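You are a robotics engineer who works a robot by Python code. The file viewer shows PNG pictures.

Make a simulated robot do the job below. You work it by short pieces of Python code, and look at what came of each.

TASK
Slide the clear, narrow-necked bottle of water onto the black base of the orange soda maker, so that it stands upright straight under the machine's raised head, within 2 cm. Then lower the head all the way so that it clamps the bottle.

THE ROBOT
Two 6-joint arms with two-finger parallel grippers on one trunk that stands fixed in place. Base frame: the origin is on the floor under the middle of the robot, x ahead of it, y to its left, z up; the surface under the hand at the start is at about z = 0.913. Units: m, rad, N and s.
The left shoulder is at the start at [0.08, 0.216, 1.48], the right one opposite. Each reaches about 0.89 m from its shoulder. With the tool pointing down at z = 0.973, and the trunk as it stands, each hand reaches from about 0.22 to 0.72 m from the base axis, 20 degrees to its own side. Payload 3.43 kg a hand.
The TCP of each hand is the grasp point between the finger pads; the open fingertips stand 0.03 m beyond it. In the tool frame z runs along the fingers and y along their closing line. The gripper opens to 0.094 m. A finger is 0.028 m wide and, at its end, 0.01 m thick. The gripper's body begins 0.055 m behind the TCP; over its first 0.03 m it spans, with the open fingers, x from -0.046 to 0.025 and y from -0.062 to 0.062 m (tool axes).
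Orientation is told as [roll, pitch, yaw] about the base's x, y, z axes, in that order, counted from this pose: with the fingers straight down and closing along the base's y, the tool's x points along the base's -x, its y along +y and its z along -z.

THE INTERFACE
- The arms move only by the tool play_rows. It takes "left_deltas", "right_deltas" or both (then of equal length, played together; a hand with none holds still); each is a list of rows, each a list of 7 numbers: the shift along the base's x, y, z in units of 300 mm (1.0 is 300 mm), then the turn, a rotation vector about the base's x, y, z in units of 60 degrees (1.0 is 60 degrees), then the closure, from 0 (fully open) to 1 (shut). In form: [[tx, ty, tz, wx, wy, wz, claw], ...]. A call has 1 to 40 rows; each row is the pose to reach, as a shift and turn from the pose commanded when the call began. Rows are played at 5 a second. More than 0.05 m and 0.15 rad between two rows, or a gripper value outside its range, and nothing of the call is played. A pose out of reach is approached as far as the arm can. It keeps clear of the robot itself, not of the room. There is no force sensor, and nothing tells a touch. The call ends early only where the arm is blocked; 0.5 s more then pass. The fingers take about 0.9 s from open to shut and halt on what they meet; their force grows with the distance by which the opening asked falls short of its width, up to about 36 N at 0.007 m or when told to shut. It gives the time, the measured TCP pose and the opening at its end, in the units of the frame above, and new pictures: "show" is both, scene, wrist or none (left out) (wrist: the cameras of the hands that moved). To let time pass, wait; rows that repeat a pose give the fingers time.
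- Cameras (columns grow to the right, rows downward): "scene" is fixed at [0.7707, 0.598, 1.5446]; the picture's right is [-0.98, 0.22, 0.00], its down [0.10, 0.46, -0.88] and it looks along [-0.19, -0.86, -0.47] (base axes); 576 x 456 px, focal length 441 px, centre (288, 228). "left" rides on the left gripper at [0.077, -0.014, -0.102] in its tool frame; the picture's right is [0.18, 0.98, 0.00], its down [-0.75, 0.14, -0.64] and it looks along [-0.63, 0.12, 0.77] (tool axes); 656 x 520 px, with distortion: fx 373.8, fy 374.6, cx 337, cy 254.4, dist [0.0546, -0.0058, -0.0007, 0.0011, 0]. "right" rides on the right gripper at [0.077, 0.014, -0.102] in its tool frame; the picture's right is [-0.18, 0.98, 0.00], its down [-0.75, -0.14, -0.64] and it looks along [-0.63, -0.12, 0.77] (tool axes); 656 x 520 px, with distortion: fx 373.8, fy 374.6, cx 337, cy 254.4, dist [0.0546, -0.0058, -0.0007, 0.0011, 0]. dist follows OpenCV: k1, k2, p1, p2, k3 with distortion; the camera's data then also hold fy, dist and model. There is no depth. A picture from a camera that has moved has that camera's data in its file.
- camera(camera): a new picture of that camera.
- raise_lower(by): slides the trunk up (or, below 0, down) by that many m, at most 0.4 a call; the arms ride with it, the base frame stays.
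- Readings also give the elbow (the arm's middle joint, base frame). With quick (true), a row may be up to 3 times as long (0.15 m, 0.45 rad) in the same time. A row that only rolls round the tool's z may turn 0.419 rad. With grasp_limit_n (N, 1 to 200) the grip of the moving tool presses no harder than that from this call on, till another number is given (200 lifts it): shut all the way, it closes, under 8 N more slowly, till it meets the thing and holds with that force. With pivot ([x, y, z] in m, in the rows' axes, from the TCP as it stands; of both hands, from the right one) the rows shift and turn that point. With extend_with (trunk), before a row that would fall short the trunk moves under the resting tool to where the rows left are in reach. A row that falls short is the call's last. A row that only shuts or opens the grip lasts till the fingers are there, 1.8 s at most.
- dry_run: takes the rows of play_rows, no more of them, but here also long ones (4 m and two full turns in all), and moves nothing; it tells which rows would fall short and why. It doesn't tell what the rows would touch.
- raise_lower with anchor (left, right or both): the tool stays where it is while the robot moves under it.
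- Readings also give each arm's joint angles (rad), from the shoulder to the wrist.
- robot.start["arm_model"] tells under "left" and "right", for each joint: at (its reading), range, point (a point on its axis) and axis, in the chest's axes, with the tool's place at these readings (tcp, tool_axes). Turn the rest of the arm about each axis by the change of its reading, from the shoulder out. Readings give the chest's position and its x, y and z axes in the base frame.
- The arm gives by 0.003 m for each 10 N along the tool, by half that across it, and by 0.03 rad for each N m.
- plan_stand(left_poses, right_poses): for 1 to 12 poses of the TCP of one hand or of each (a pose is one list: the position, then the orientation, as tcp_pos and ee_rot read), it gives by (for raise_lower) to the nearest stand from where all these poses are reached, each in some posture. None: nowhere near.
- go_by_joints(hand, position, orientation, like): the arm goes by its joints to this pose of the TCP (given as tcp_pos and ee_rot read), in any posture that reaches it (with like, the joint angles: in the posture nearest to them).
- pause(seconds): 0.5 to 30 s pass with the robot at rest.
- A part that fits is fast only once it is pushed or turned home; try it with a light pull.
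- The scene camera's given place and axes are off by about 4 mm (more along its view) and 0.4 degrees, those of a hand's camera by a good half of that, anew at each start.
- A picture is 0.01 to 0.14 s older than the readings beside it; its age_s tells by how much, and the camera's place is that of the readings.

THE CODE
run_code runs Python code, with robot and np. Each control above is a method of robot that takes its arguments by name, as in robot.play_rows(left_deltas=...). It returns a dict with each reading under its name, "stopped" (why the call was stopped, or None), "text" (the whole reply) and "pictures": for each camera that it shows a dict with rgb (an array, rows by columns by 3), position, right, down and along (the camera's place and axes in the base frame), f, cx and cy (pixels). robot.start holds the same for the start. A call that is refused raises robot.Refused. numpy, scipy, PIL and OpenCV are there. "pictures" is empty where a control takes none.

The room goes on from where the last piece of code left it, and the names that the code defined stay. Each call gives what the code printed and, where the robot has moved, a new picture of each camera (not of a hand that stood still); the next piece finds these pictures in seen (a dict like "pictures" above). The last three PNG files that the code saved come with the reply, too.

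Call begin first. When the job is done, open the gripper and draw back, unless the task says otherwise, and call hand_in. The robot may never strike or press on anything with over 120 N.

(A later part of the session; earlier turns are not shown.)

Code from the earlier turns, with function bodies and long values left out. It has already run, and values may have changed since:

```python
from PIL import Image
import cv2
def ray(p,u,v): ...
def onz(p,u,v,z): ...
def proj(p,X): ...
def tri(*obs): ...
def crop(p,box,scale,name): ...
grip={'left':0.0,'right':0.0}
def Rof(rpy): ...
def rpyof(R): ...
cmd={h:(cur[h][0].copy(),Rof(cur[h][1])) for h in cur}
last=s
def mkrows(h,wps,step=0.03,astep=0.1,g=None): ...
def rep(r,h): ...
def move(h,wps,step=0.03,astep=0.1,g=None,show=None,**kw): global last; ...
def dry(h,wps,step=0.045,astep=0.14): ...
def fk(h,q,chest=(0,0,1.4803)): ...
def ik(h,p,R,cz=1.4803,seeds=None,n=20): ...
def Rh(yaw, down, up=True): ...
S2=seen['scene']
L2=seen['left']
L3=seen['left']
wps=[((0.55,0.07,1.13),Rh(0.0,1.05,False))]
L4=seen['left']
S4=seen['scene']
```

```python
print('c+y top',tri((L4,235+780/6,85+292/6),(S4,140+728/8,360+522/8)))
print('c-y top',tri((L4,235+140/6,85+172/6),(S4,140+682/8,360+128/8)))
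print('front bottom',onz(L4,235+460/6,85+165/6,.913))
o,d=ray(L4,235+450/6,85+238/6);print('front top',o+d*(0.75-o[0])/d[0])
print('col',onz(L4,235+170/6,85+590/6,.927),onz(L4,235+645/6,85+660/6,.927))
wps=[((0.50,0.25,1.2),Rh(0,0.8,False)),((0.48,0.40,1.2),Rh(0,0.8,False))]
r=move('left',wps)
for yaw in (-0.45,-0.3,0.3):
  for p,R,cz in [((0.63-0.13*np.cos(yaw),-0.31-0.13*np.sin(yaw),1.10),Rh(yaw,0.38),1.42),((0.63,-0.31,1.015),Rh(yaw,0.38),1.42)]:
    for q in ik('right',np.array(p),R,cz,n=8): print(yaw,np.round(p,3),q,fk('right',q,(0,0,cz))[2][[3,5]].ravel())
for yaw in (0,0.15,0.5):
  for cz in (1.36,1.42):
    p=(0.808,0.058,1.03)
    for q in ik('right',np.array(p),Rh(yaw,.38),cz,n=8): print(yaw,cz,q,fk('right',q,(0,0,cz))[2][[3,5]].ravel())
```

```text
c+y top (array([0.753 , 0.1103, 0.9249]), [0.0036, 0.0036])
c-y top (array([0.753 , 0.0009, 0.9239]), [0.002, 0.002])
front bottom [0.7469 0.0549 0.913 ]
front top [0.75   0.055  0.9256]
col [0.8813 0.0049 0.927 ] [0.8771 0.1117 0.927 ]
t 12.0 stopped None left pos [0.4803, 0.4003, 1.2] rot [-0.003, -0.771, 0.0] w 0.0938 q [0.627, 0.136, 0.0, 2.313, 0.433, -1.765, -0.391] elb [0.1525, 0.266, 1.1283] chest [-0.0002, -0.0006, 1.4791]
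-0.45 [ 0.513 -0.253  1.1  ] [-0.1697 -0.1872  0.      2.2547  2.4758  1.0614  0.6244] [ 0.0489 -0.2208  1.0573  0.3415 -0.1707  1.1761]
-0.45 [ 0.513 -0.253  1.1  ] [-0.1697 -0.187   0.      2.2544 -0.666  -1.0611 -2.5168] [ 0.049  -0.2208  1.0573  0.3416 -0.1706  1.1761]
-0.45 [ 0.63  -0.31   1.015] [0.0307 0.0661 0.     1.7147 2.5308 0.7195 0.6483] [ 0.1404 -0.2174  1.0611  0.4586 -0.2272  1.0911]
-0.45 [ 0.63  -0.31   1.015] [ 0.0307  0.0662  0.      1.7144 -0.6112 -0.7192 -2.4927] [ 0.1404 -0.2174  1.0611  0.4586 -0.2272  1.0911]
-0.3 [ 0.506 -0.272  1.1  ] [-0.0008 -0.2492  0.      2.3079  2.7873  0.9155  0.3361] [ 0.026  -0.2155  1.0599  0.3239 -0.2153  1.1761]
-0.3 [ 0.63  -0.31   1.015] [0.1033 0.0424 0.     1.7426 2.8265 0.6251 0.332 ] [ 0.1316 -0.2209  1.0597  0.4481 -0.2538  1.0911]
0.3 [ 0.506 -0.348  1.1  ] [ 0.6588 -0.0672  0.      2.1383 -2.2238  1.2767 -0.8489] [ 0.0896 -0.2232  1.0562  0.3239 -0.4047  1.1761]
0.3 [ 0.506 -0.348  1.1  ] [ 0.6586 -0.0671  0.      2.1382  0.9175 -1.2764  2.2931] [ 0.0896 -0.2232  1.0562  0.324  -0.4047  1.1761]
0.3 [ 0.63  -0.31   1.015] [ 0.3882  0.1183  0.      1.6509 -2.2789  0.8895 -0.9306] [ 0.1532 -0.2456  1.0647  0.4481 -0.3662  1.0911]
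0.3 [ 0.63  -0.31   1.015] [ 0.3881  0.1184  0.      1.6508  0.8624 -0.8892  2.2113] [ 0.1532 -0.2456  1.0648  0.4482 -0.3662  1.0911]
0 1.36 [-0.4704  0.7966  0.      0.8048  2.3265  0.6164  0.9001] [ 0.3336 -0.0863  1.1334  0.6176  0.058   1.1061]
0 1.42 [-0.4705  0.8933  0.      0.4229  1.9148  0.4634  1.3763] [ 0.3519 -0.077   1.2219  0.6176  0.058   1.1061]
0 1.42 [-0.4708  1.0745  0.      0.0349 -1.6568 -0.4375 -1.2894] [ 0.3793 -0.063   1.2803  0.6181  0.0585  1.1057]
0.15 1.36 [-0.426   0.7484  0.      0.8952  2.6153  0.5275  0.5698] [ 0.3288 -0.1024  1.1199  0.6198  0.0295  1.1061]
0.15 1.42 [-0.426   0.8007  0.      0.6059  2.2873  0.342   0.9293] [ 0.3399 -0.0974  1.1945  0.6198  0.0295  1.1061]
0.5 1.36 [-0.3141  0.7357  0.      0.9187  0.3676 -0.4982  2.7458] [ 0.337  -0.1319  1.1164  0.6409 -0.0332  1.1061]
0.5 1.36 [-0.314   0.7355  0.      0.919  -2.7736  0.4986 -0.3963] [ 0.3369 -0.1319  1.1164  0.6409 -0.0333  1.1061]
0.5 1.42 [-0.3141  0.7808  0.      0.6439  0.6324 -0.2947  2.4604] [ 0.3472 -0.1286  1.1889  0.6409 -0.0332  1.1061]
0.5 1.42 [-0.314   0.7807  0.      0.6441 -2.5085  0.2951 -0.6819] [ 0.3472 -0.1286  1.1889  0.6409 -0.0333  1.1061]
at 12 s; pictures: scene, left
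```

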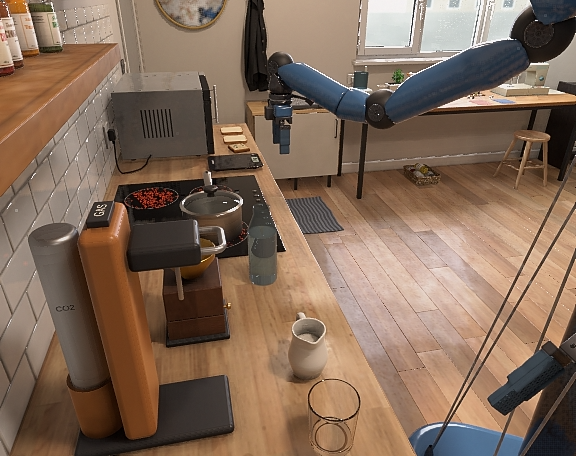

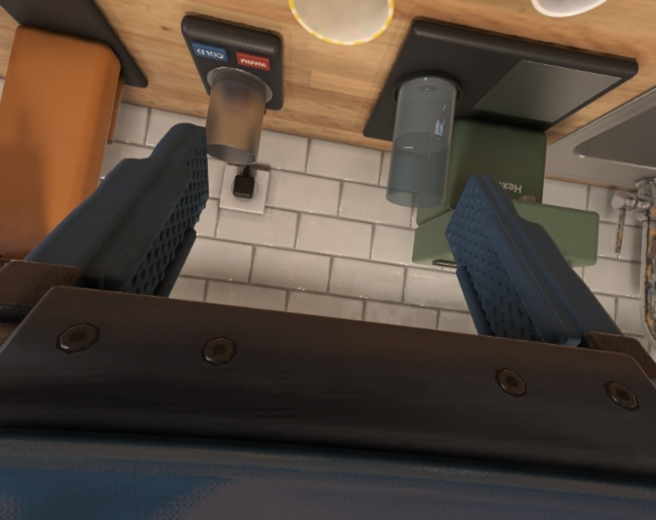

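```python
yawp=-0.45;dn=0.38
pre=np.array([0.63-0.14*np.cos(yawp),-0.31-0.14*np.sin(yawp),1.22])
qs=np.array(last['right_joint angles'])
qt=ik('right',pre,Rh(yawp,dn),1.48,seeds=[[-0.17,-0.19,0,2.25,-0.67,-1.06,-2.52]])[0];print(qt)
wps=[]
for a in np.linspace(0,1,11)[1:]:
    p,R,pts=fk('right',qs+(qt-qs)*a,(0,0,1.48)); wps.append((p,R)); print(p,R[:,2],pts[3])
dry('right',wps)
print(len(mkrows('right',wps,0.04,0.13)[0]))
```

```text
[-0.1922 -0.1195  0.      2.4044 -0.6272 -1.2462 -2.6438]
[ 0.5451 -0.6199  1.1438] [ 0.0402 -0.1114 -0.993 ] [ 0.3012 -0.4004  1.2579]
[ 0.5695 -0.5785  1.1302] [ 0.099  -0.2144 -0.9717] [ 0.298  -0.3639  1.2293]
[ 0.5866 -0.5344  1.122 ] [ 0.1738 -0.3046 -0.9365] [ 0.2875 -0.3286  1.2033]
[ 0.5963 -0.4887  1.1194] [ 0.2615 -0.3787 -0.8878] [ 0.2701 -0.2959  1.1804]
[ 0.5983 -0.4426  1.1225] [ 0.3584 -0.4341 -0.8265] [ 0.2464 -0.2673  1.1606]
[ 0.5927 -0.3975  1.1312] [ 0.4606 -0.4691 -0.7535] [ 0.2174 -0.2438  1.1442]
[ 0.5798 -0.3545  1.1455] [ 0.5637 -0.483  -0.67  ] [ 0.1842 -0.2264  1.1315]
[ 0.5602 -0.3148  1.1652] [ 0.6634 -0.476  -0.5774] [ 0.1481 -0.2158  1.1225]
[ 0.5346 -0.2794  1.1902] [ 0.7555 -0.449  -0.4771] [ 0.1106 -0.2126  1.1173]
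[ 0.5039 -0.2491  1.22  ] [ 0.8362 -0.4039 -0.3709] [ 0.0732 -0.2168  1.116 ]
every row is in reach
30
at 12 s; pictures: scene
```

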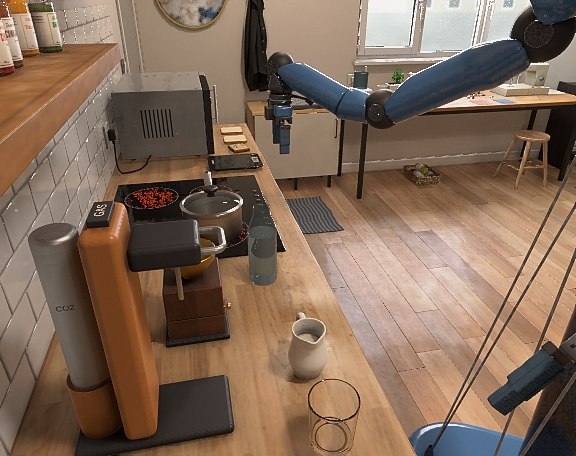

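```python
w2=[]
for i,(p,R) in enumerate(wps):
    a=(i+1)/10
    w2.append((np.array([min(p[0],0.53-0.03*a),p[1],1.162+(1.22-1.162)*a**1.5-0.02*np.sin(np.pi*min(1,2*a))]),R))
q=qs
for p,R in w2:
    o=ik('right',p,R,1.48,seeds=[q]); 
    print(p,o)
    if o:q=o[0]
dry('right',w2)
```

```text
[ 0.527  -0.6199  1.1521] [array([ 0.7153,  0.7778,  0.    ,  1.2519, -0.0618, -1.9255, -1.002 ])]
[ 0.524  -0.5785  1.1482] [array([ 0.6449,  0.6272,  0.    ,  1.5083, -0.1196, -1.9225, -1.2244])]
[ 0.521  -0.5344  1.1525] [array([ 0.5635,  0.4991,  0.    ,  1.7286, -0.1753, -1.9037, -1.4399])]
[ 0.518  -0.4887  1.1649] [array([ 0.4701,  0.3919,  0.    ,  1.9211, -0.2321, -1.8776, -1.6486])]
[ 0.515  -0.4426  1.1825] [array([ 0.3647,  0.3028,  0.    ,  2.0862, -0.2925, -1.8428, -1.8507])]
[ 0.512  -0.3975  1.189 ] [array([ 0.2488,  0.2006,  0.    ,  2.2064, -0.3545, -1.7545, -2.0307])]
[ 0.509  -0.3545  1.196 ] [array([ 0.1269,  0.1055,  0.    ,  2.2959, -0.4214, -1.6474, -2.197 ])]
[ 0.506  -0.3148  1.2035] [array([ 0.006 ,  0.0185,  0.    ,  2.3572, -0.492 , -1.5253, -2.3516])]
[ 0.503  -0.2794  1.2115] [array([-0.1045, -0.0599,  0.    ,  2.395 , -0.5631, -1.3916, -2.4983])]
[ 0.5    -0.2491  1.22  ] [array([-0.1952, -0.1303,  0.    ,  2.4148, -0.6298, -1.2472, -2.6417])]
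every row is in reach
at 12 s; pictures: scene
```

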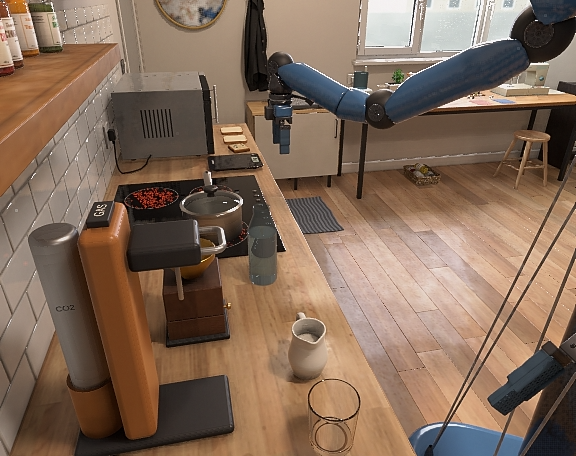

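```python
r=move('right',w2,step=0.04,astep=0.13)
```

```text
t 18.5 stopped None right pos [0.5017, -0.249, 1.2197] rot [0.003, 1.192, 2.7] w 0.0939 q [-0.195, -0.126, 0.0, 2.416, -0.625, -1.248, -2.649] elb [0.0716, -0.217, 1.1145] chest [-0.0003, -0.0006, 1.4791]
at 19 s; pictures: scene, right
```

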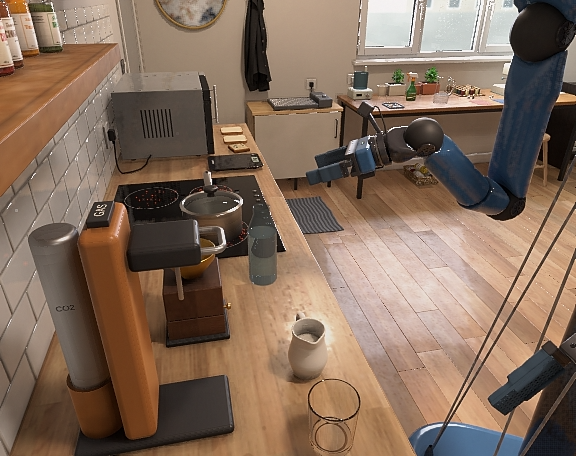

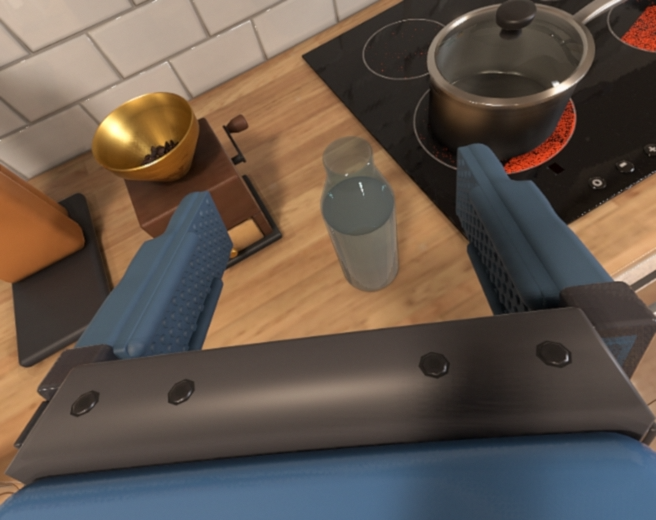

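```python
R1=seen['right'];S5=seen['scene']
crop(R1,(290,120,430,300),5,'a.png')
print('mouth',tri((R1,348,155),(S5,261.3,206.5)))
print('water',tri((R1,358,206),(S5,262.3,232)))
def circ(c,r,n=40): 
    t=np.linspace(0,2*np.pi,n); return np.c_[c[0]+r*np.cos(t),c[1]+r*np.sin(t),np.full(n,c[2])]
def overlay(p,box,scale,curves,name):
    im=np.array(Image.fromarray(p['rgb']).crop(box).resize((int((box[2]-box[0])*scale),int((box[3]-box[1])*scale)),Image.LANCZOS))
    for C in curves:
        for X in C:
            u,v=proj(p,X); cv2.circle(im,(int((u+.5-box[0])*scale),int((v+.5-box[1])*scale)),2,(255,0,255),-1)
    Image.fromarray(im).save(name)
b=np.array([0.63,-0.311])
cs=[circ([*b,.913],.034),circ([*b,1.04],.034),circ([*b,1.114],.019)]
overlay(R1,(290,120,430,300),5,cs,'b.png');overlay(S5,(220,190,310,295),8,cs,'c.png')
```

```text
mouth (array([ 0.6278, -0.3077,  1.1129]), [0.002, 0.002])
water (array([ 0.6271, -0.3069,  1.0468]), [0.0022, 0.0022])
at 19 s; pictures: a.png, b.png, c.png
```

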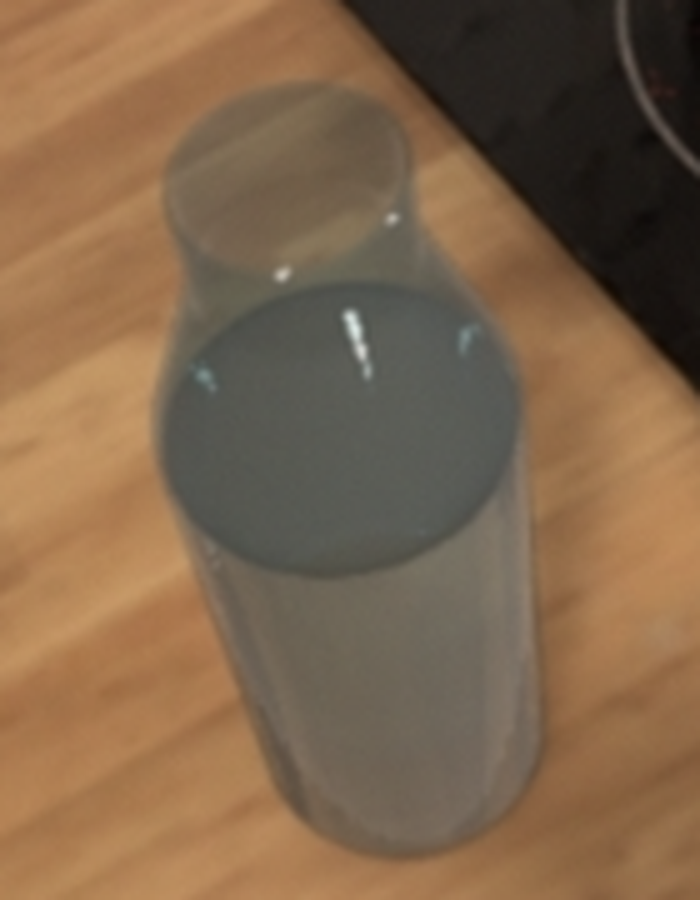

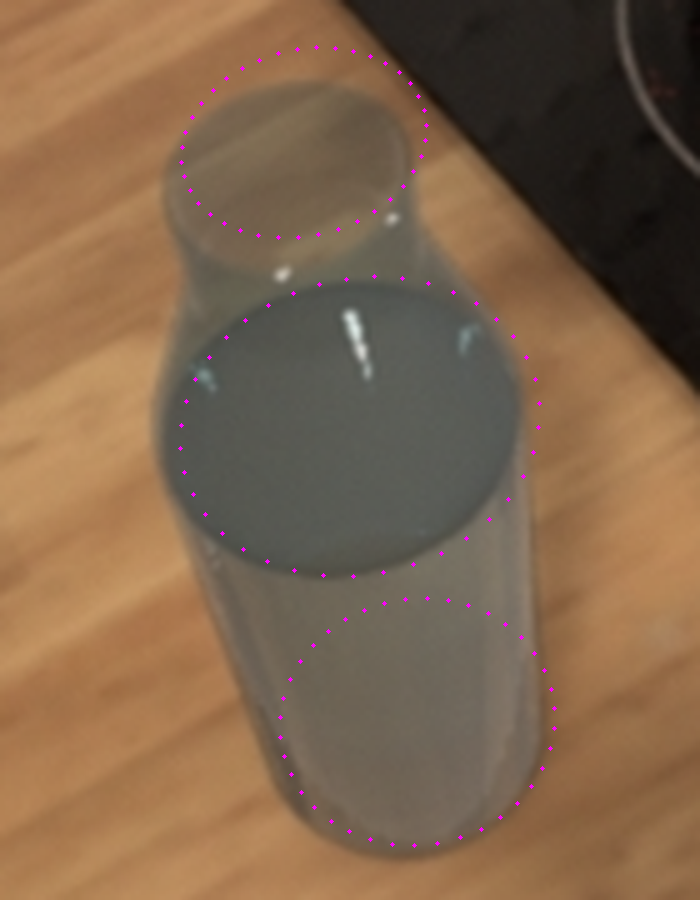

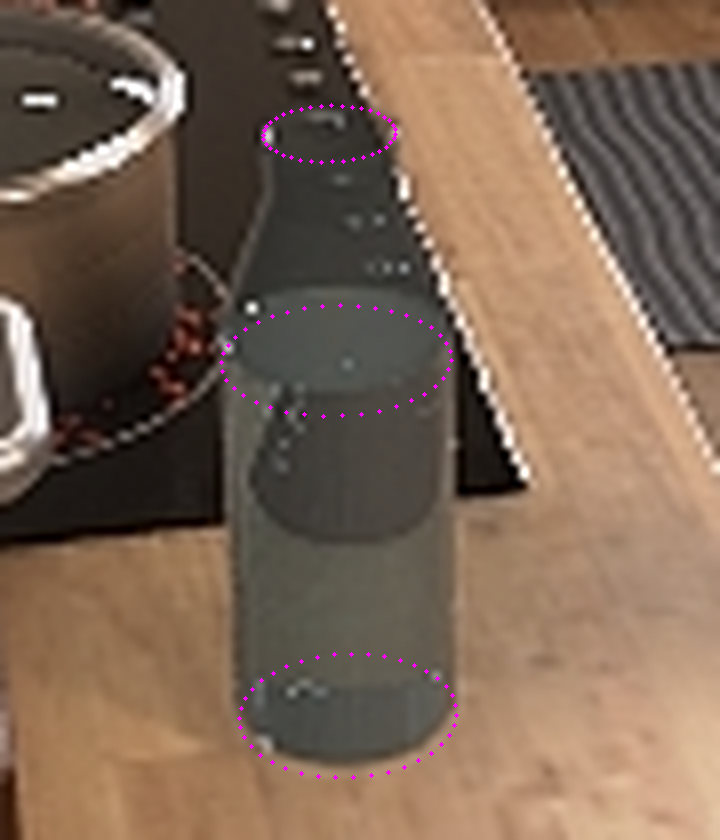

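```python
r=robot.raise_lower(by=-0.115); last=r; rep(r,'left');rep(r,'right')
for h in cmd: cmd[h]=(np.array(r[h+'_tcp_pos']),cmd[h][1])
b=np.array([0.627,-0.307]); u=np.array([np.cos(yawp),np.sin(yawp)])
Rg=Rh(yawp,dn)
wps=[((*(b-0.11*u),1.05),Rg)]
dry('right',wps+[((*b,1.015),Rg)])
r=move('right',wps,step=0.02)
```

```text
t 20.5 stopped None left pos [0.4786, 0.4009, 1.0846] rot [-0.001, -0.771, 0.0] w 0.0938 q [0.628, 0.134, 0.0, 2.314, 0.433, -1.765, -0.391] elb [0.1515, 0.2684, 1.0096] chest [0.0009, 0.0002, 1.3638]
t 20.5 stopped None right pos [0.502, -0.2475, 1.1059] rot [-0.001, 1.19, 2.696] w 0.0939 q [-0.194, -0.124, 0.0, 2.416, -0.623, -1.25, -2.649] elb [0.072, -0.2181, 1.0029] chest [0.0009, 0.0002, 1.3638]
every row is in reach
t 21.8 stopped None right pos [0.5265, -0.2609, 1.049] rot [-0.001, 1.19, 2.696] w 0.0939 q [-0.136, -0.147, 0.0, 2.238, -0.625, -1.059, -2.562] elb [0.0653, -0.2193, 1.003] chest [0.0007, -0.0, 1.3638]
at 22 s; pictures: scene, right, left
```

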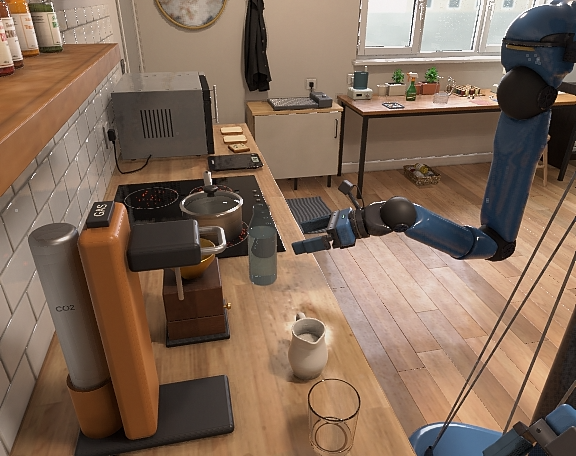

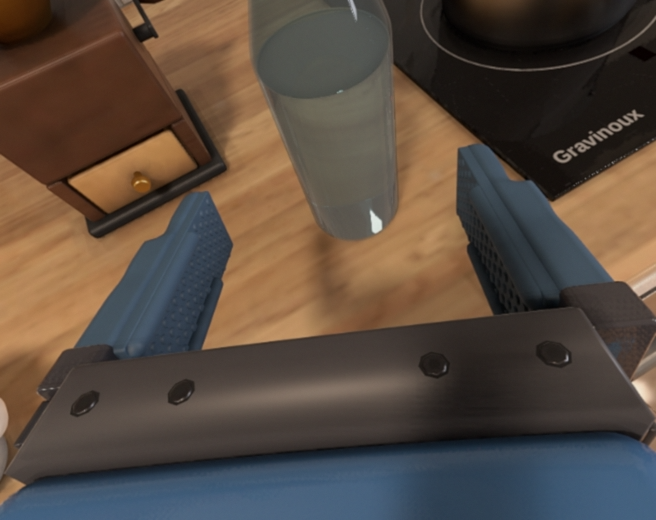

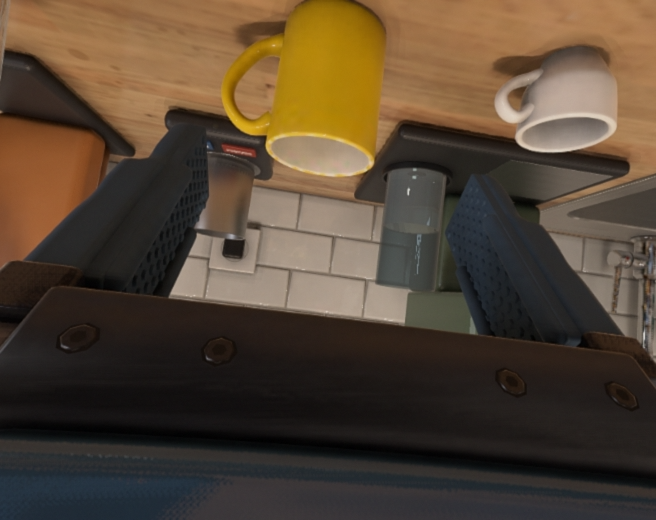

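```python
R2=seen['right']
print('water',tri((R1,358.2,205.6),(R2,324,52)))
cs=[circ([*b,.913],.035),circ([*b,1.045],.033)]
overlay(R2,(220,0,440,260),4,cs,'b.png')
```

```text
water (array([ 0.6278, -0.3066,  1.0428]), [0.0004, 0.0004])
at 22 s; pictures: b.png
```

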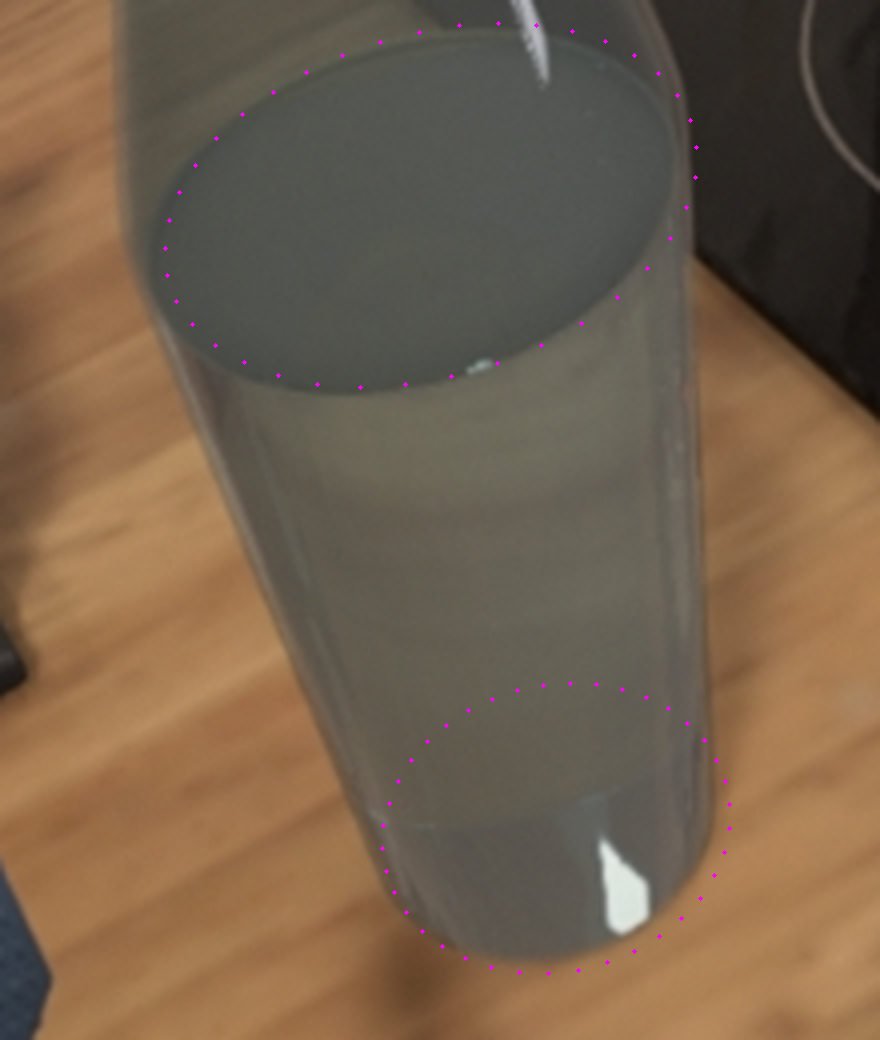

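```python
b=np.array([0.628,-0.3058])
r=move('right',[((*(b-0.075*u),1.025),Rg),((*(b-0.002*u),1.016),Rg)],step=0.012)
crop(seen['scene'],(220,170,400,300),6,'a.png')
```

```text
t 24.5 stopped None right pos [0.6252, -0.3067, 1.0154] rot [-0.001, 1.19, 2.696] w 0.0939 q [0.023, 0.079, 0.0, 1.88, -0.522, -0.871, -2.621] elb [0.1454, -0.2174, 1.0088] chest [0.0007, 0.0001, 1.3638]
at 25 s; pictures: scene, right, a.png
```

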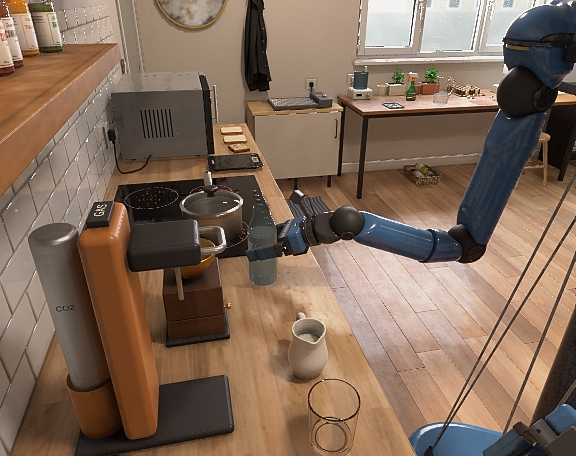

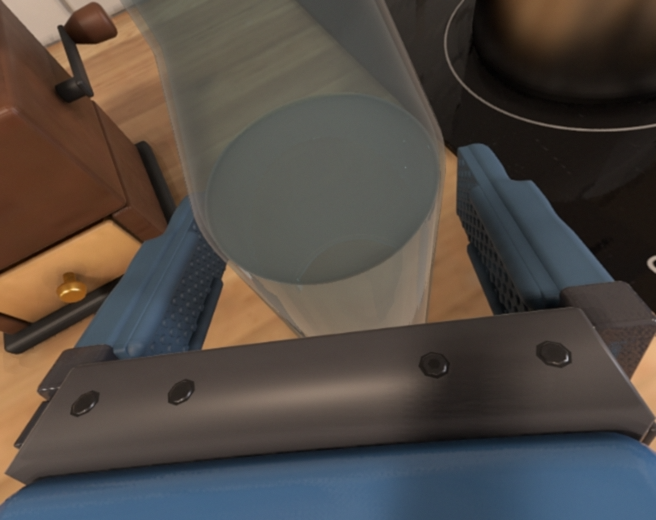

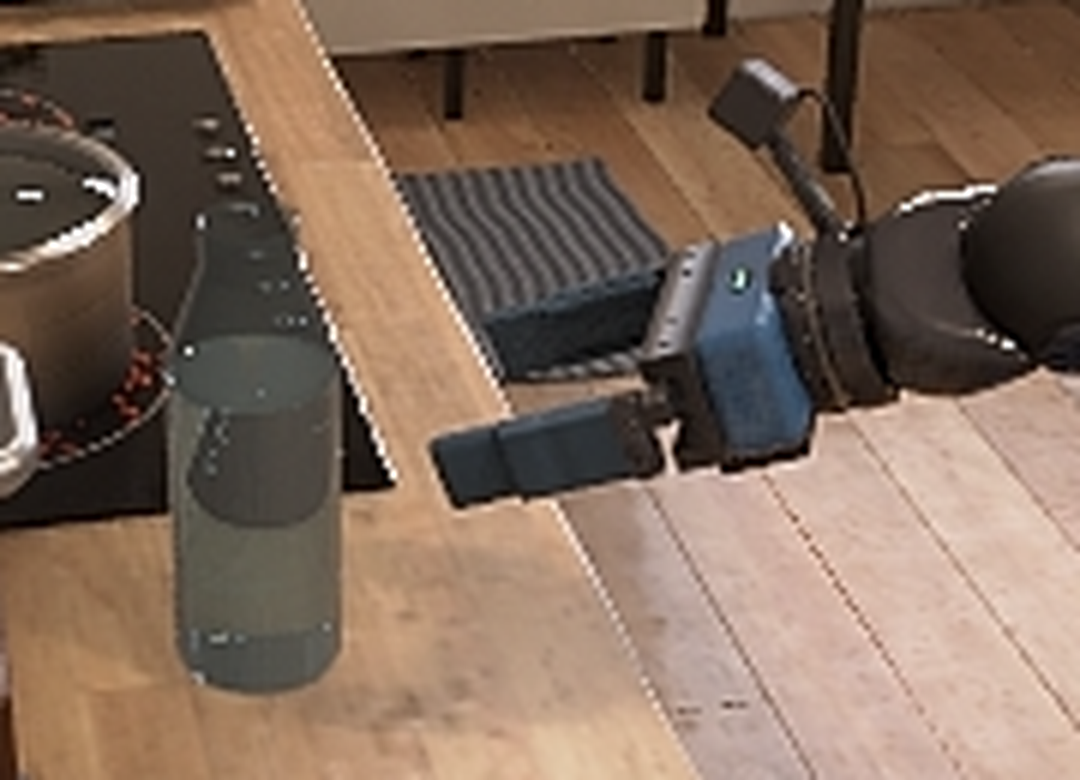

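```python
R3=seen['right']
pts=np.array([onz(R3,a,c,1.043) for a,c in [(207,205),(225,150),(270,112),(340,95),(400,107),(438,165),(420,228),(370,270),(305,284),(245,268)]])
def fitc(P):
    A=np.c_[2*P[:,0],2*P[:,1],np.ones(len(P))];x=np.linalg.lstsq(A,(P[:,:2]**2).sum(1),rcond=None)[0];return x[:2],np.sqrt(x[2]+x[0]**2+x[1]**2)
print(fitc(pts))
def setgrip(h,gs,**kw):
    global last
    r=robot.play_rows(**{h+'_deltas':[[0,0,0,0,0,0,float(g)] for g in gs]},**kw);last=r;grip[h]=float(gs[-1]);rep(r,h);return r
r=setgrip('right',[0.1,0.17,0.23,0.3,0.4,0.6,0.6])
```

```text
(array([ 0.6298, -0.3081]), np.float64(0.03347073167461307))
t 27.5 stopped None right pos [0.6252, -0.3063, 1.0147] rot [0.0, 1.187, 2.697] w 0.0733 q [0.023, 0.079, 0.0, 1.878, -0.52, -0.873, -2.623] elb [0.1461, -0.216, 1.0078] chest [0.0011, -0.0001, 1.3638]
at 28 s; pictures: scene, right
```

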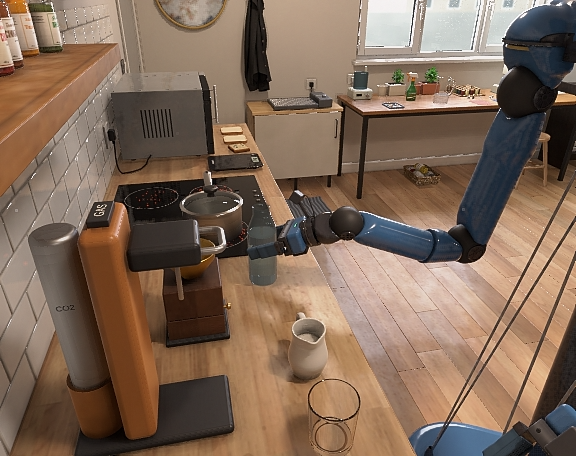

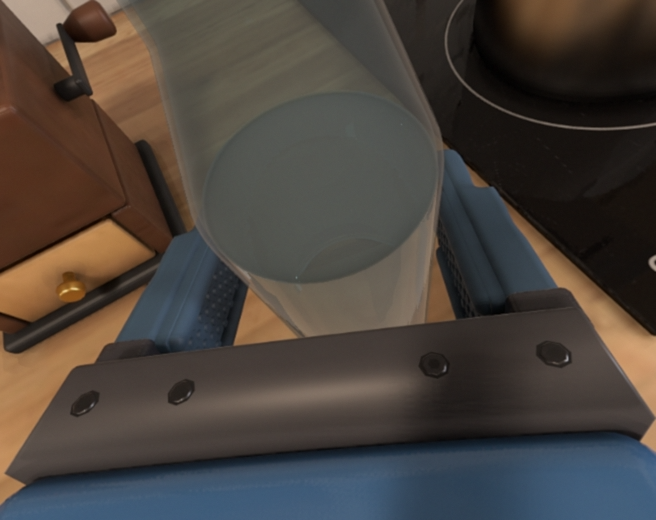

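```python
R4=seen['right']
pg=cmd['right'][0].copy()
r=move('right',[(pg+[0,0,0.012],None)],step=0.006)
r=move('right',[(pg+[0,0,0.055],None)],step=0.012,show='both')
crop(r['pictures']['scene'],(220,170,400,300),6,'a.png')
```

```text
t 28.4 stopped None right pos [0.6248, -0.3061, 1.0288] rot [0.002, 1.186, 2.699] w 0.0733 q [0.023, 0.089, 0.0, 1.911, -0.501, -0.911, -2.651] elb [0.1477, -0.2177, 1.0067] chest [0.001, -0.0004, 1.3634]
t 29.6 stopped None right pos [0.6251, -0.3042, 1.0725] rot [-0.001, 1.186, 2.696] w 0.0733 q [0.021, 0.134, 0.0, 2.002, -0.461, -1.033, -2.724] elb [0.163, -0.2167, 1.0141] chest [0.0011, -0.0003, 1.3634]
at 30 s; pictures: scene, right, a.png
```

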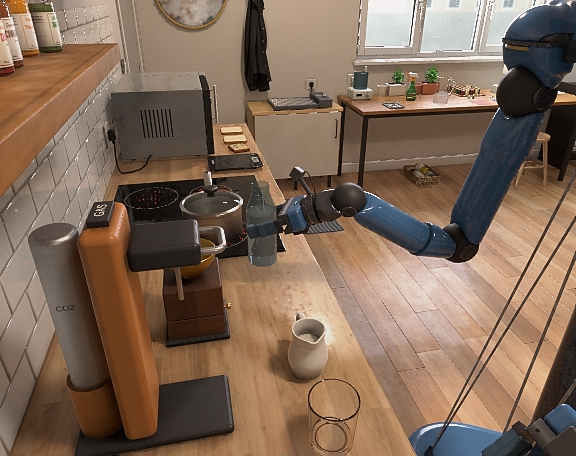

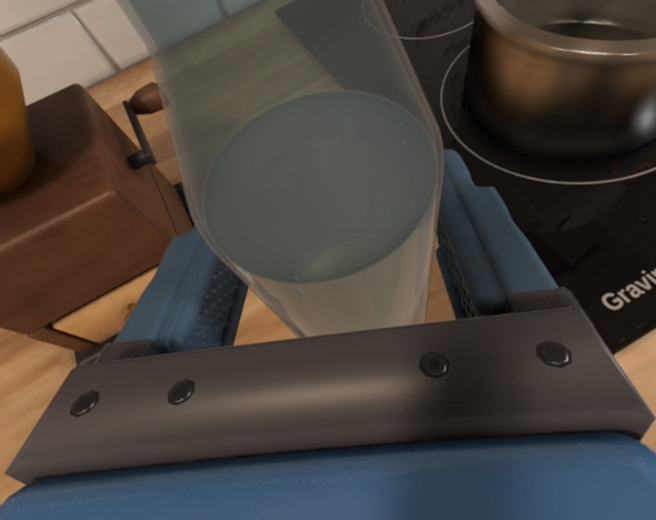

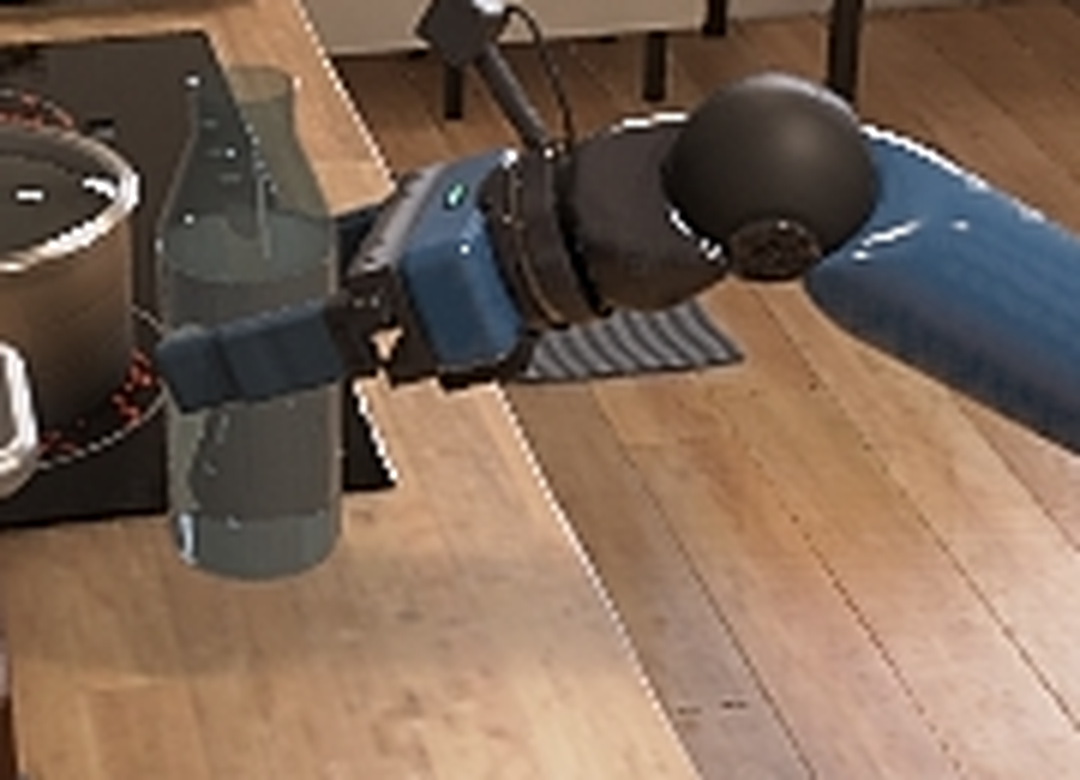

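```python
path=[((0.630,-0.28,1.09),-0.45),((0.648,-0.20,1.09),-0.38),((0.665,-0.11,1.09),-0.28),((0.70,-0.04,1.09),-0.18),((0.73,0.02,1.08),-0.08),((0.735,0.056,1.07),0.0),((0.755,0.057,1.038),0.0),((0.805,0.057,1.036),0.0),((0.805,0.057,1.028),0.0)]
def cyl_d(P,c,r,z1):
    dr=np.hypot(P[0]-c[0],P[1]-c[1])-r; dz=P[2]-z1
    return np.hypot(max(dr,0),max(dz,0)) if (dr>0 or dz>0) else max(dr,dz)
def clear(h,q,cz):
    p,R,pts=fk(h,q,(0,0,cz)); sp=[]
    for a in np.linspace(0,1,10): sp.append((pts[3]+(pts[5]-pts[3])*a,0.06))
    for d in (0.11,0.14,0.17): sp.append((p-R[:,2]*d,0.045))
    for d in (0.055,0.085,0.11):
        for y in np.linspace(-.062,.062,7): sp.append((p-R[:,2]*d-0.046*R[:,0]+y*R[:,1],0))
    return [round(min(cyl_d(P,c,rr,z)-r for P,r in sp),3) for c,rr,z in [((0.598,0.0),0.045,1.012),((0.598,0.152),0.04,1.0)]]
q=last['right_joint angles']
for p,y in path:
    o=ik('right',np.array(p),Rh(y,dn),1.3634,seeds=[q]); q=o[0]; print(p,q,clear('right',q,1.3634))
dry('right',[(p,Rh(y,dn)) for p,y in path])
```

```text
(0.63, -0.28, 1.09) [-0.0484  0.1728  0.      2.013  -0.5209 -1.1017 -2.6887] [np.float64(0.154), np.float64(0.301)]
(0.648, -0.2, 1.09) [-0.2165  0.226   0.      1.9395 -0.6155 -1.128  -2.6007] [np.float64(0.091), np.float64(0.231)]
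(0.665, -0.11, 1.09) [-0.3744  0.3036  0.      1.8266 -0.6755 -1.1289 -2.5343] [np.float64(0.056), np.float64(0.157)]
(0.7, -0.04, 1.09) [-0.4508  0.4267  0.      1.6347 -0.6775 -1.0625 -2.5038] [np.float64(0.056), np.float64(0.109)]
(0.73, 0.02, 1.08) [-0.4985  0.5343  0.      1.4229 -0.6731 -0.9516 -2.4705] [np.float64(0.049), np.float64(0.077)]
(0.735, 0.056, 1.07) [-0.5285  0.5679  0.      1.3332 -0.6538 -0.8786 -2.4734] [np.float64(0.043), np.float64(0.06)]
(0.755, 0.057, 1.038) [-0.512   0.6093  0.      1.1601 -0.7153 -0.7663 -2.3768] [np.float64(0.022), np.float64(0.037)]
(0.805, 0.057, 1.036) [-0.4712  0.7809  0.      0.8425 -0.7942 -0.632  -2.2673] [np.float64(0.041), np.float64(0.064)]
(0.805, 0.057, 1.028) [-0.4712  0.7838  0.      0.8119 -0.8221 -0.6129 -2.2329] [np.float64(0.033), np.float64(0.058)]
every row is in reach
at 30 s; pictures: scene
```

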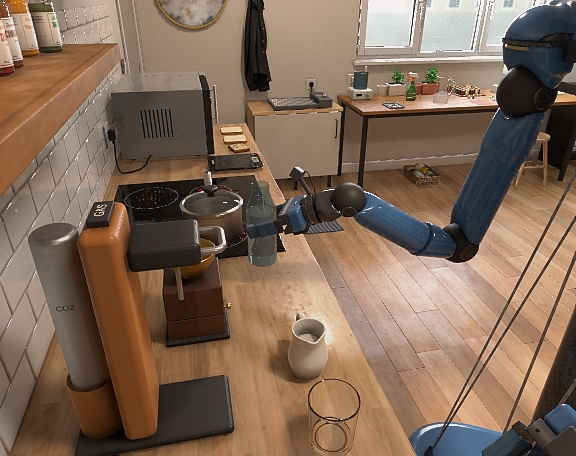

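```python
r=move('right',[(p,Rh(y,dn)) for p,y in path[:3]],step=0.014,astep=0.04)
```

```text
t 33.2 stopped None right pos [0.6648, -0.1111, 1.09] rot [0.004, 1.185, 2.865] w 0.0733 q [-0.374, 0.3, 0.0, 1.831, -0.67, -1.133, -2.539] elb [0.2135, -0.1635, 1.0309] chest [0.0012, 0.0001, 1.3634]
at 33 s; pictures: scene, right
```

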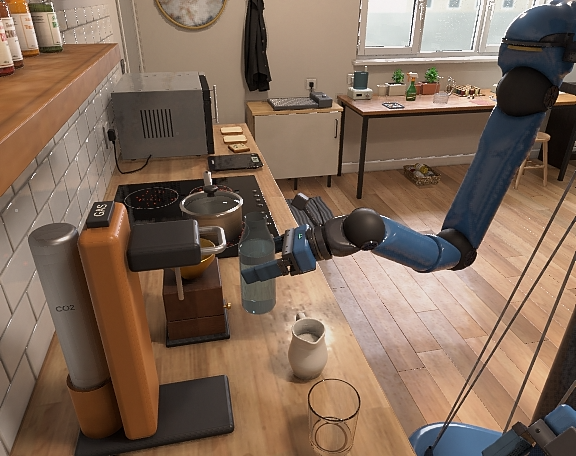

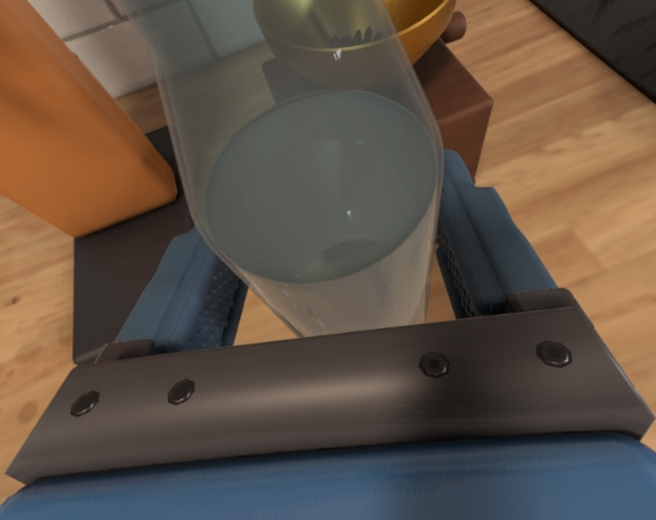

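```python
r=move('right',[(p,Rh(y,dn)) for p,y in path[3:6]],step=0.012,astep=0.04)
wl=[((0.55,0.36,1.17),Rh(-0.3,0.7,False)),((0.66,0.27,1.17),Rh(-0.95,0.7,False))]
q=last['left_joint angles']
for p,R in wl:
    o=ik('left',np.array(p),R,1.3634,seeds=[q]);print(o, fk('left',o[0],(0,0,1.3634))[2][[3,5]] if o else '')
dry('left',wl)
```

```text
t 37.7 stopped None right pos [0.7341, 0.0549, 1.0703] rot [0.0, 1.187, 3.135] w 0.0733 q [-0.529, 0.56, 0.0, 1.347, -0.651, -0.888, -2.475] elb [0.2722, -0.1007, 1.0767] chest [0.001, -0.0002, 1.3645]
[array([ 0.5361,  0.4157,  0.    ,  2.1947,  0.636 , -1.8714, -0.4045])] [[0.2346 0.3079 1.047 ]
 [0.4002 0.4063 1.3021]]
[array([ 0.3557,  0.7095,  0.    ,  1.6108,  0.8815, -1.8676, -0.831 ])] [[0.3273 0.3078 1.1128]
 [0.5688 0.3975 1.3021]]
every row is in reach
at 38 s; pictures: scene, right
```

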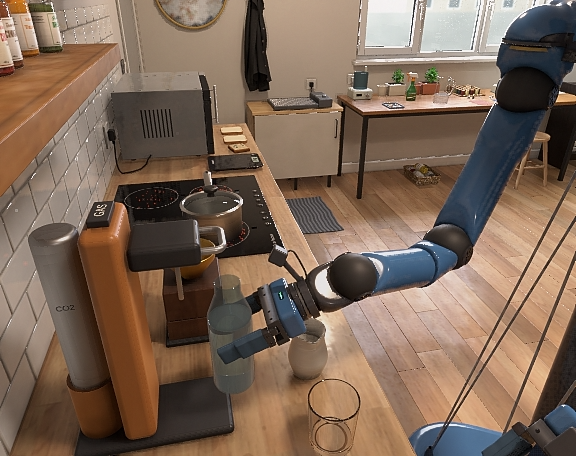

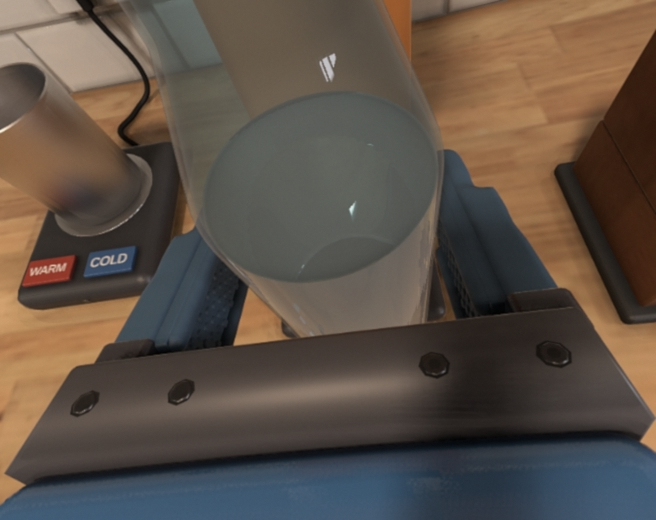

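```python
wl=[((0.54,0.36,1.15),Rh(-0.3,0.72,False)),((0.63,0.25,1.14),Rh(-0.82,0.72,False))]
r=move('left',wl)
r=move('right',[((0.752,0.057,1.048),Rh(0,dn)),((0.757,0.057,1.036),Rh(0,dn))],step=0.008)
L5=robot.camera(camera='left')['pictures']['left'];S6=robot.camera(camera='scene')['pictures']['scene']
crop(L5,(200,30,460,290),4,'a.png');crop(S6,(140,240,360,456),4.5,'b.png')
```

```text
t 40.8 stopped None left pos [0.631, 0.2498, 1.1395] rot [0.0, -0.852, -0.82] w 0.0938 q [0.319, 0.545, 0.0, 1.822, 0.784, -1.824, -0.716] elb [0.2871, 0.2841, 1.0758] chest [0.0011, -0.0004, 1.3645]
t 42.5 stopped None right pos [0.7549, 0.0543, 1.0352] rot [0.0, 1.187, 3.135] w 0.0733 q [-0.511, 0.606, 0.0, 1.161, -0.717, -0.768, -2.372] elb [0.2871, -0.0998, 1.0885] chest [0.0011, -0.0003, 1.3645]
at 42 s; pictures: scene, right, left, a.png, b.png
```

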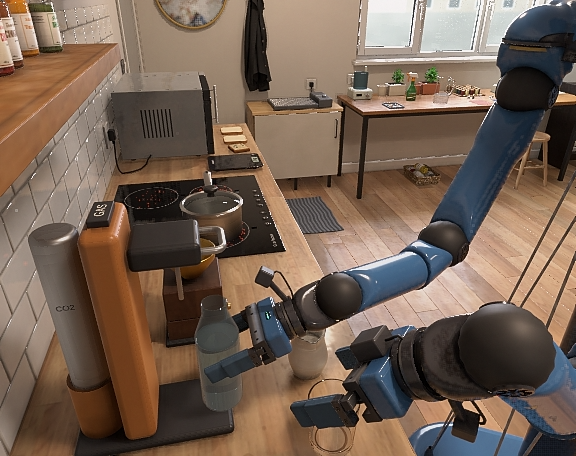

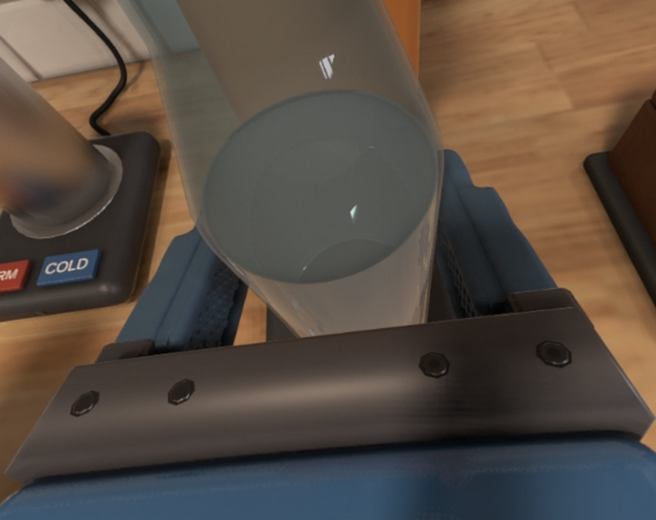

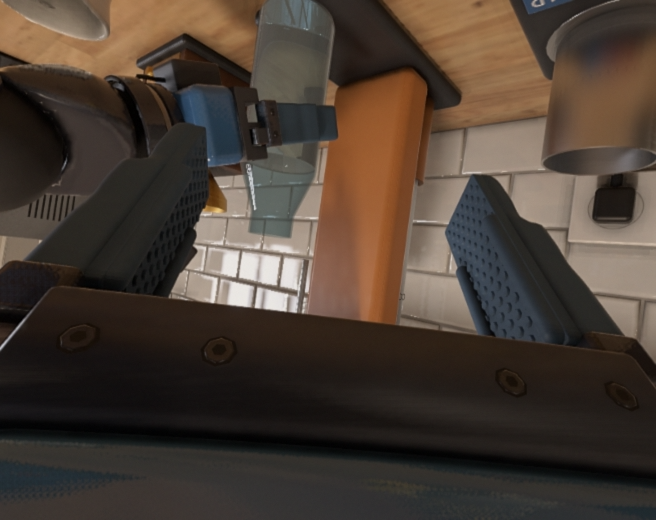

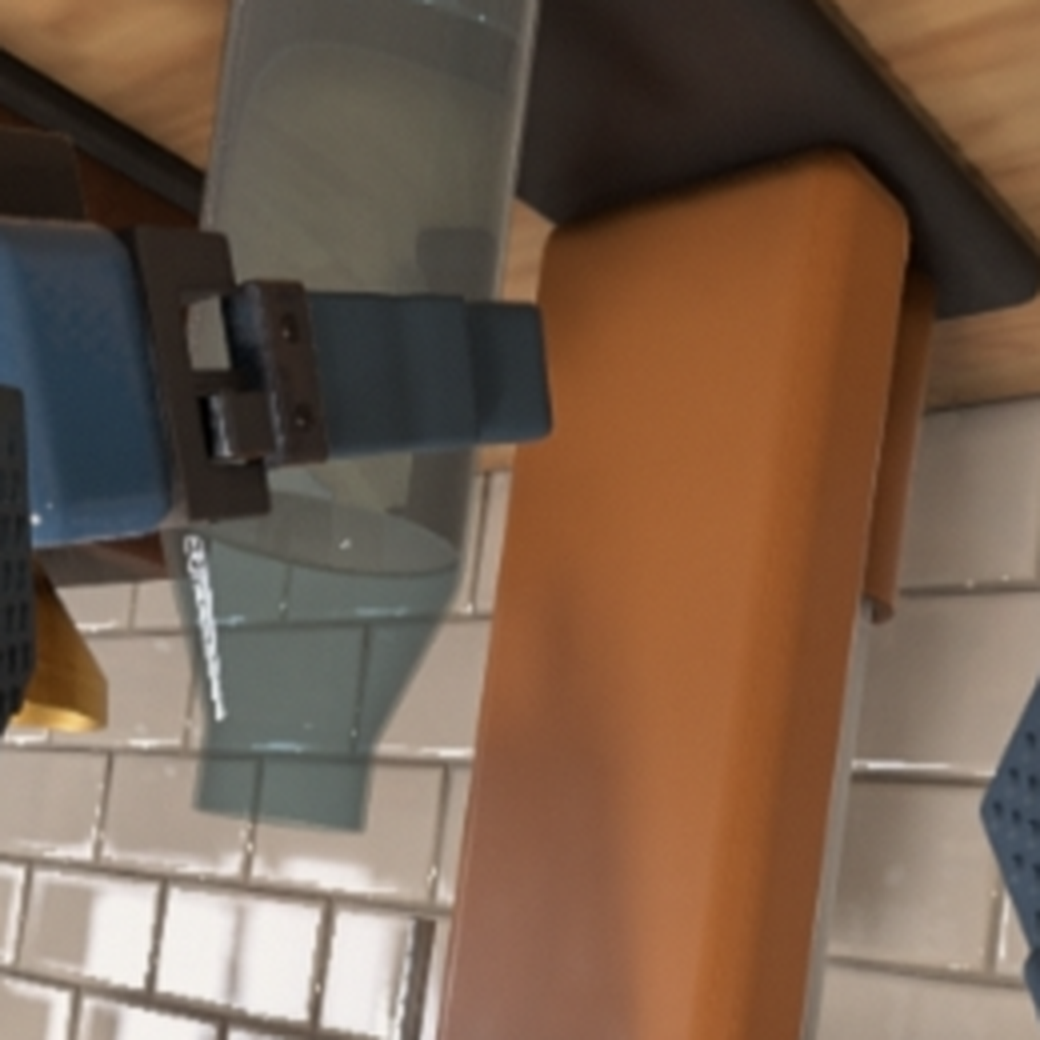

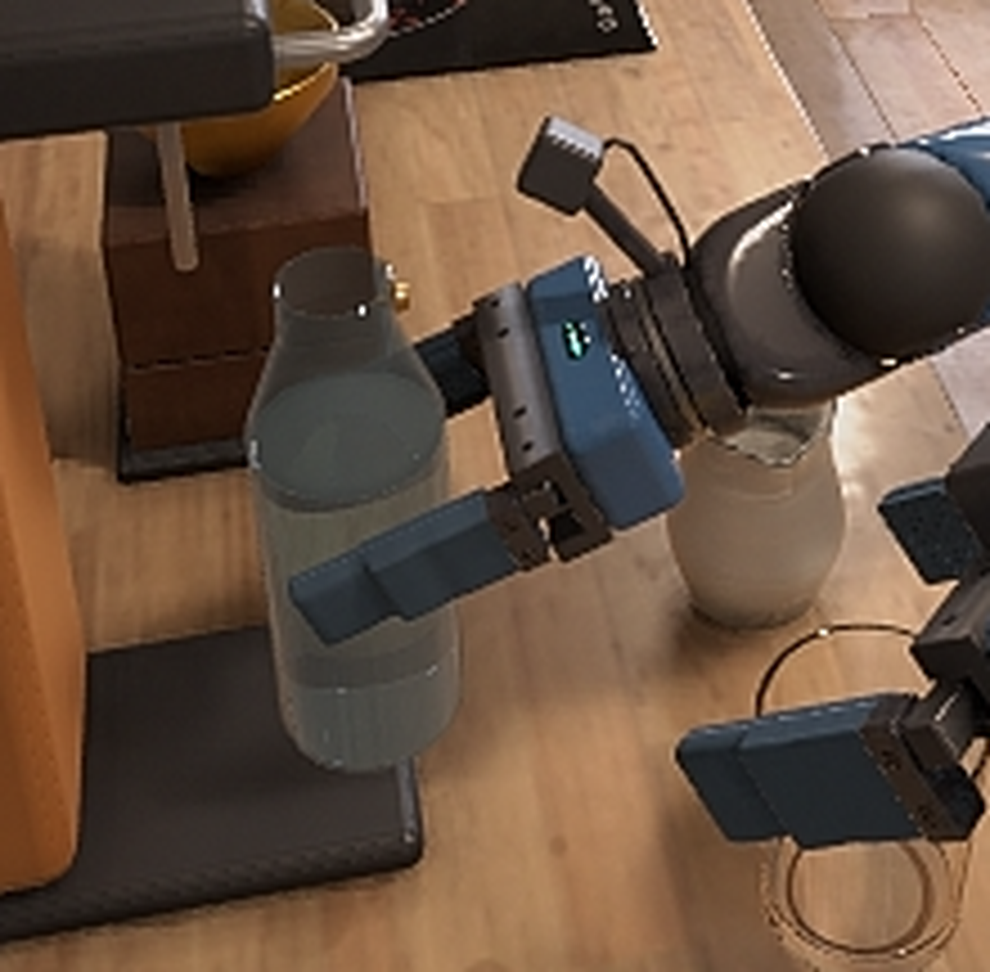

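```python
def cp(box,sc,x,y): return (box[0]+x/sc-.5,box[1]+y/sc-.5)
m,e=tri((L5,*cp((200,30),4,279,820)),(S6,*cp((140,240),4.5,331,283)));print('mouth',m,e)
t,e=tri((L5,*cp((200,30),4,420,919)),(S6,*cp((140,240),4.5,186,264)));print('tip',t,e)
print(t-m)
print(tri((L5,*cp((200,30),4,420,919)),(L3,*cp((220,125),5,459,83)),(L2,*cp((160,170),5,512,152))))
```

```text
mouth [0.7643 0.0487 1.1295] [0.002, 0.002]
tip [0.8103 0.0543 1.1485] [0.0025, 0.0025]
[0.046  0.0056 0.019 ]
(array([0.8082, 0.0582, 1.1463]), [0.0007, 0.0015, 0.0011])
at 42 s; pictures: none, as the robot has not moved
```

```python
p=cmd['right'][0].copy()
r=move('right',[(p+[0.015,0.003,-0.003],None),(p+[0.045,0.005,-0.004],None)],step=0.007)
L6=robot.camera(camera='left')['pictures']['left'];S7=robot.camera(camera='scene')['pictures']['scene']
crop(L6,(250,170,370,290),8,'a.png');crop(S7,(130,260,270,456),5,'b.png')
```

```text
t 44.4 stopped None right pos [0.8006, 0.0597, 1.0319] rot [-0.004, 1.189, -3.139] w 0.0732 q [-0.478, 0.764, 0.0, 0.864, -0.791, -0.637, -2.271] elb [0.3266, -0.0883, 1.1293] chest [0.0005, -0.0003, 1.3645]
at 44 s; pictures: scene, right, a.png, b.png
```

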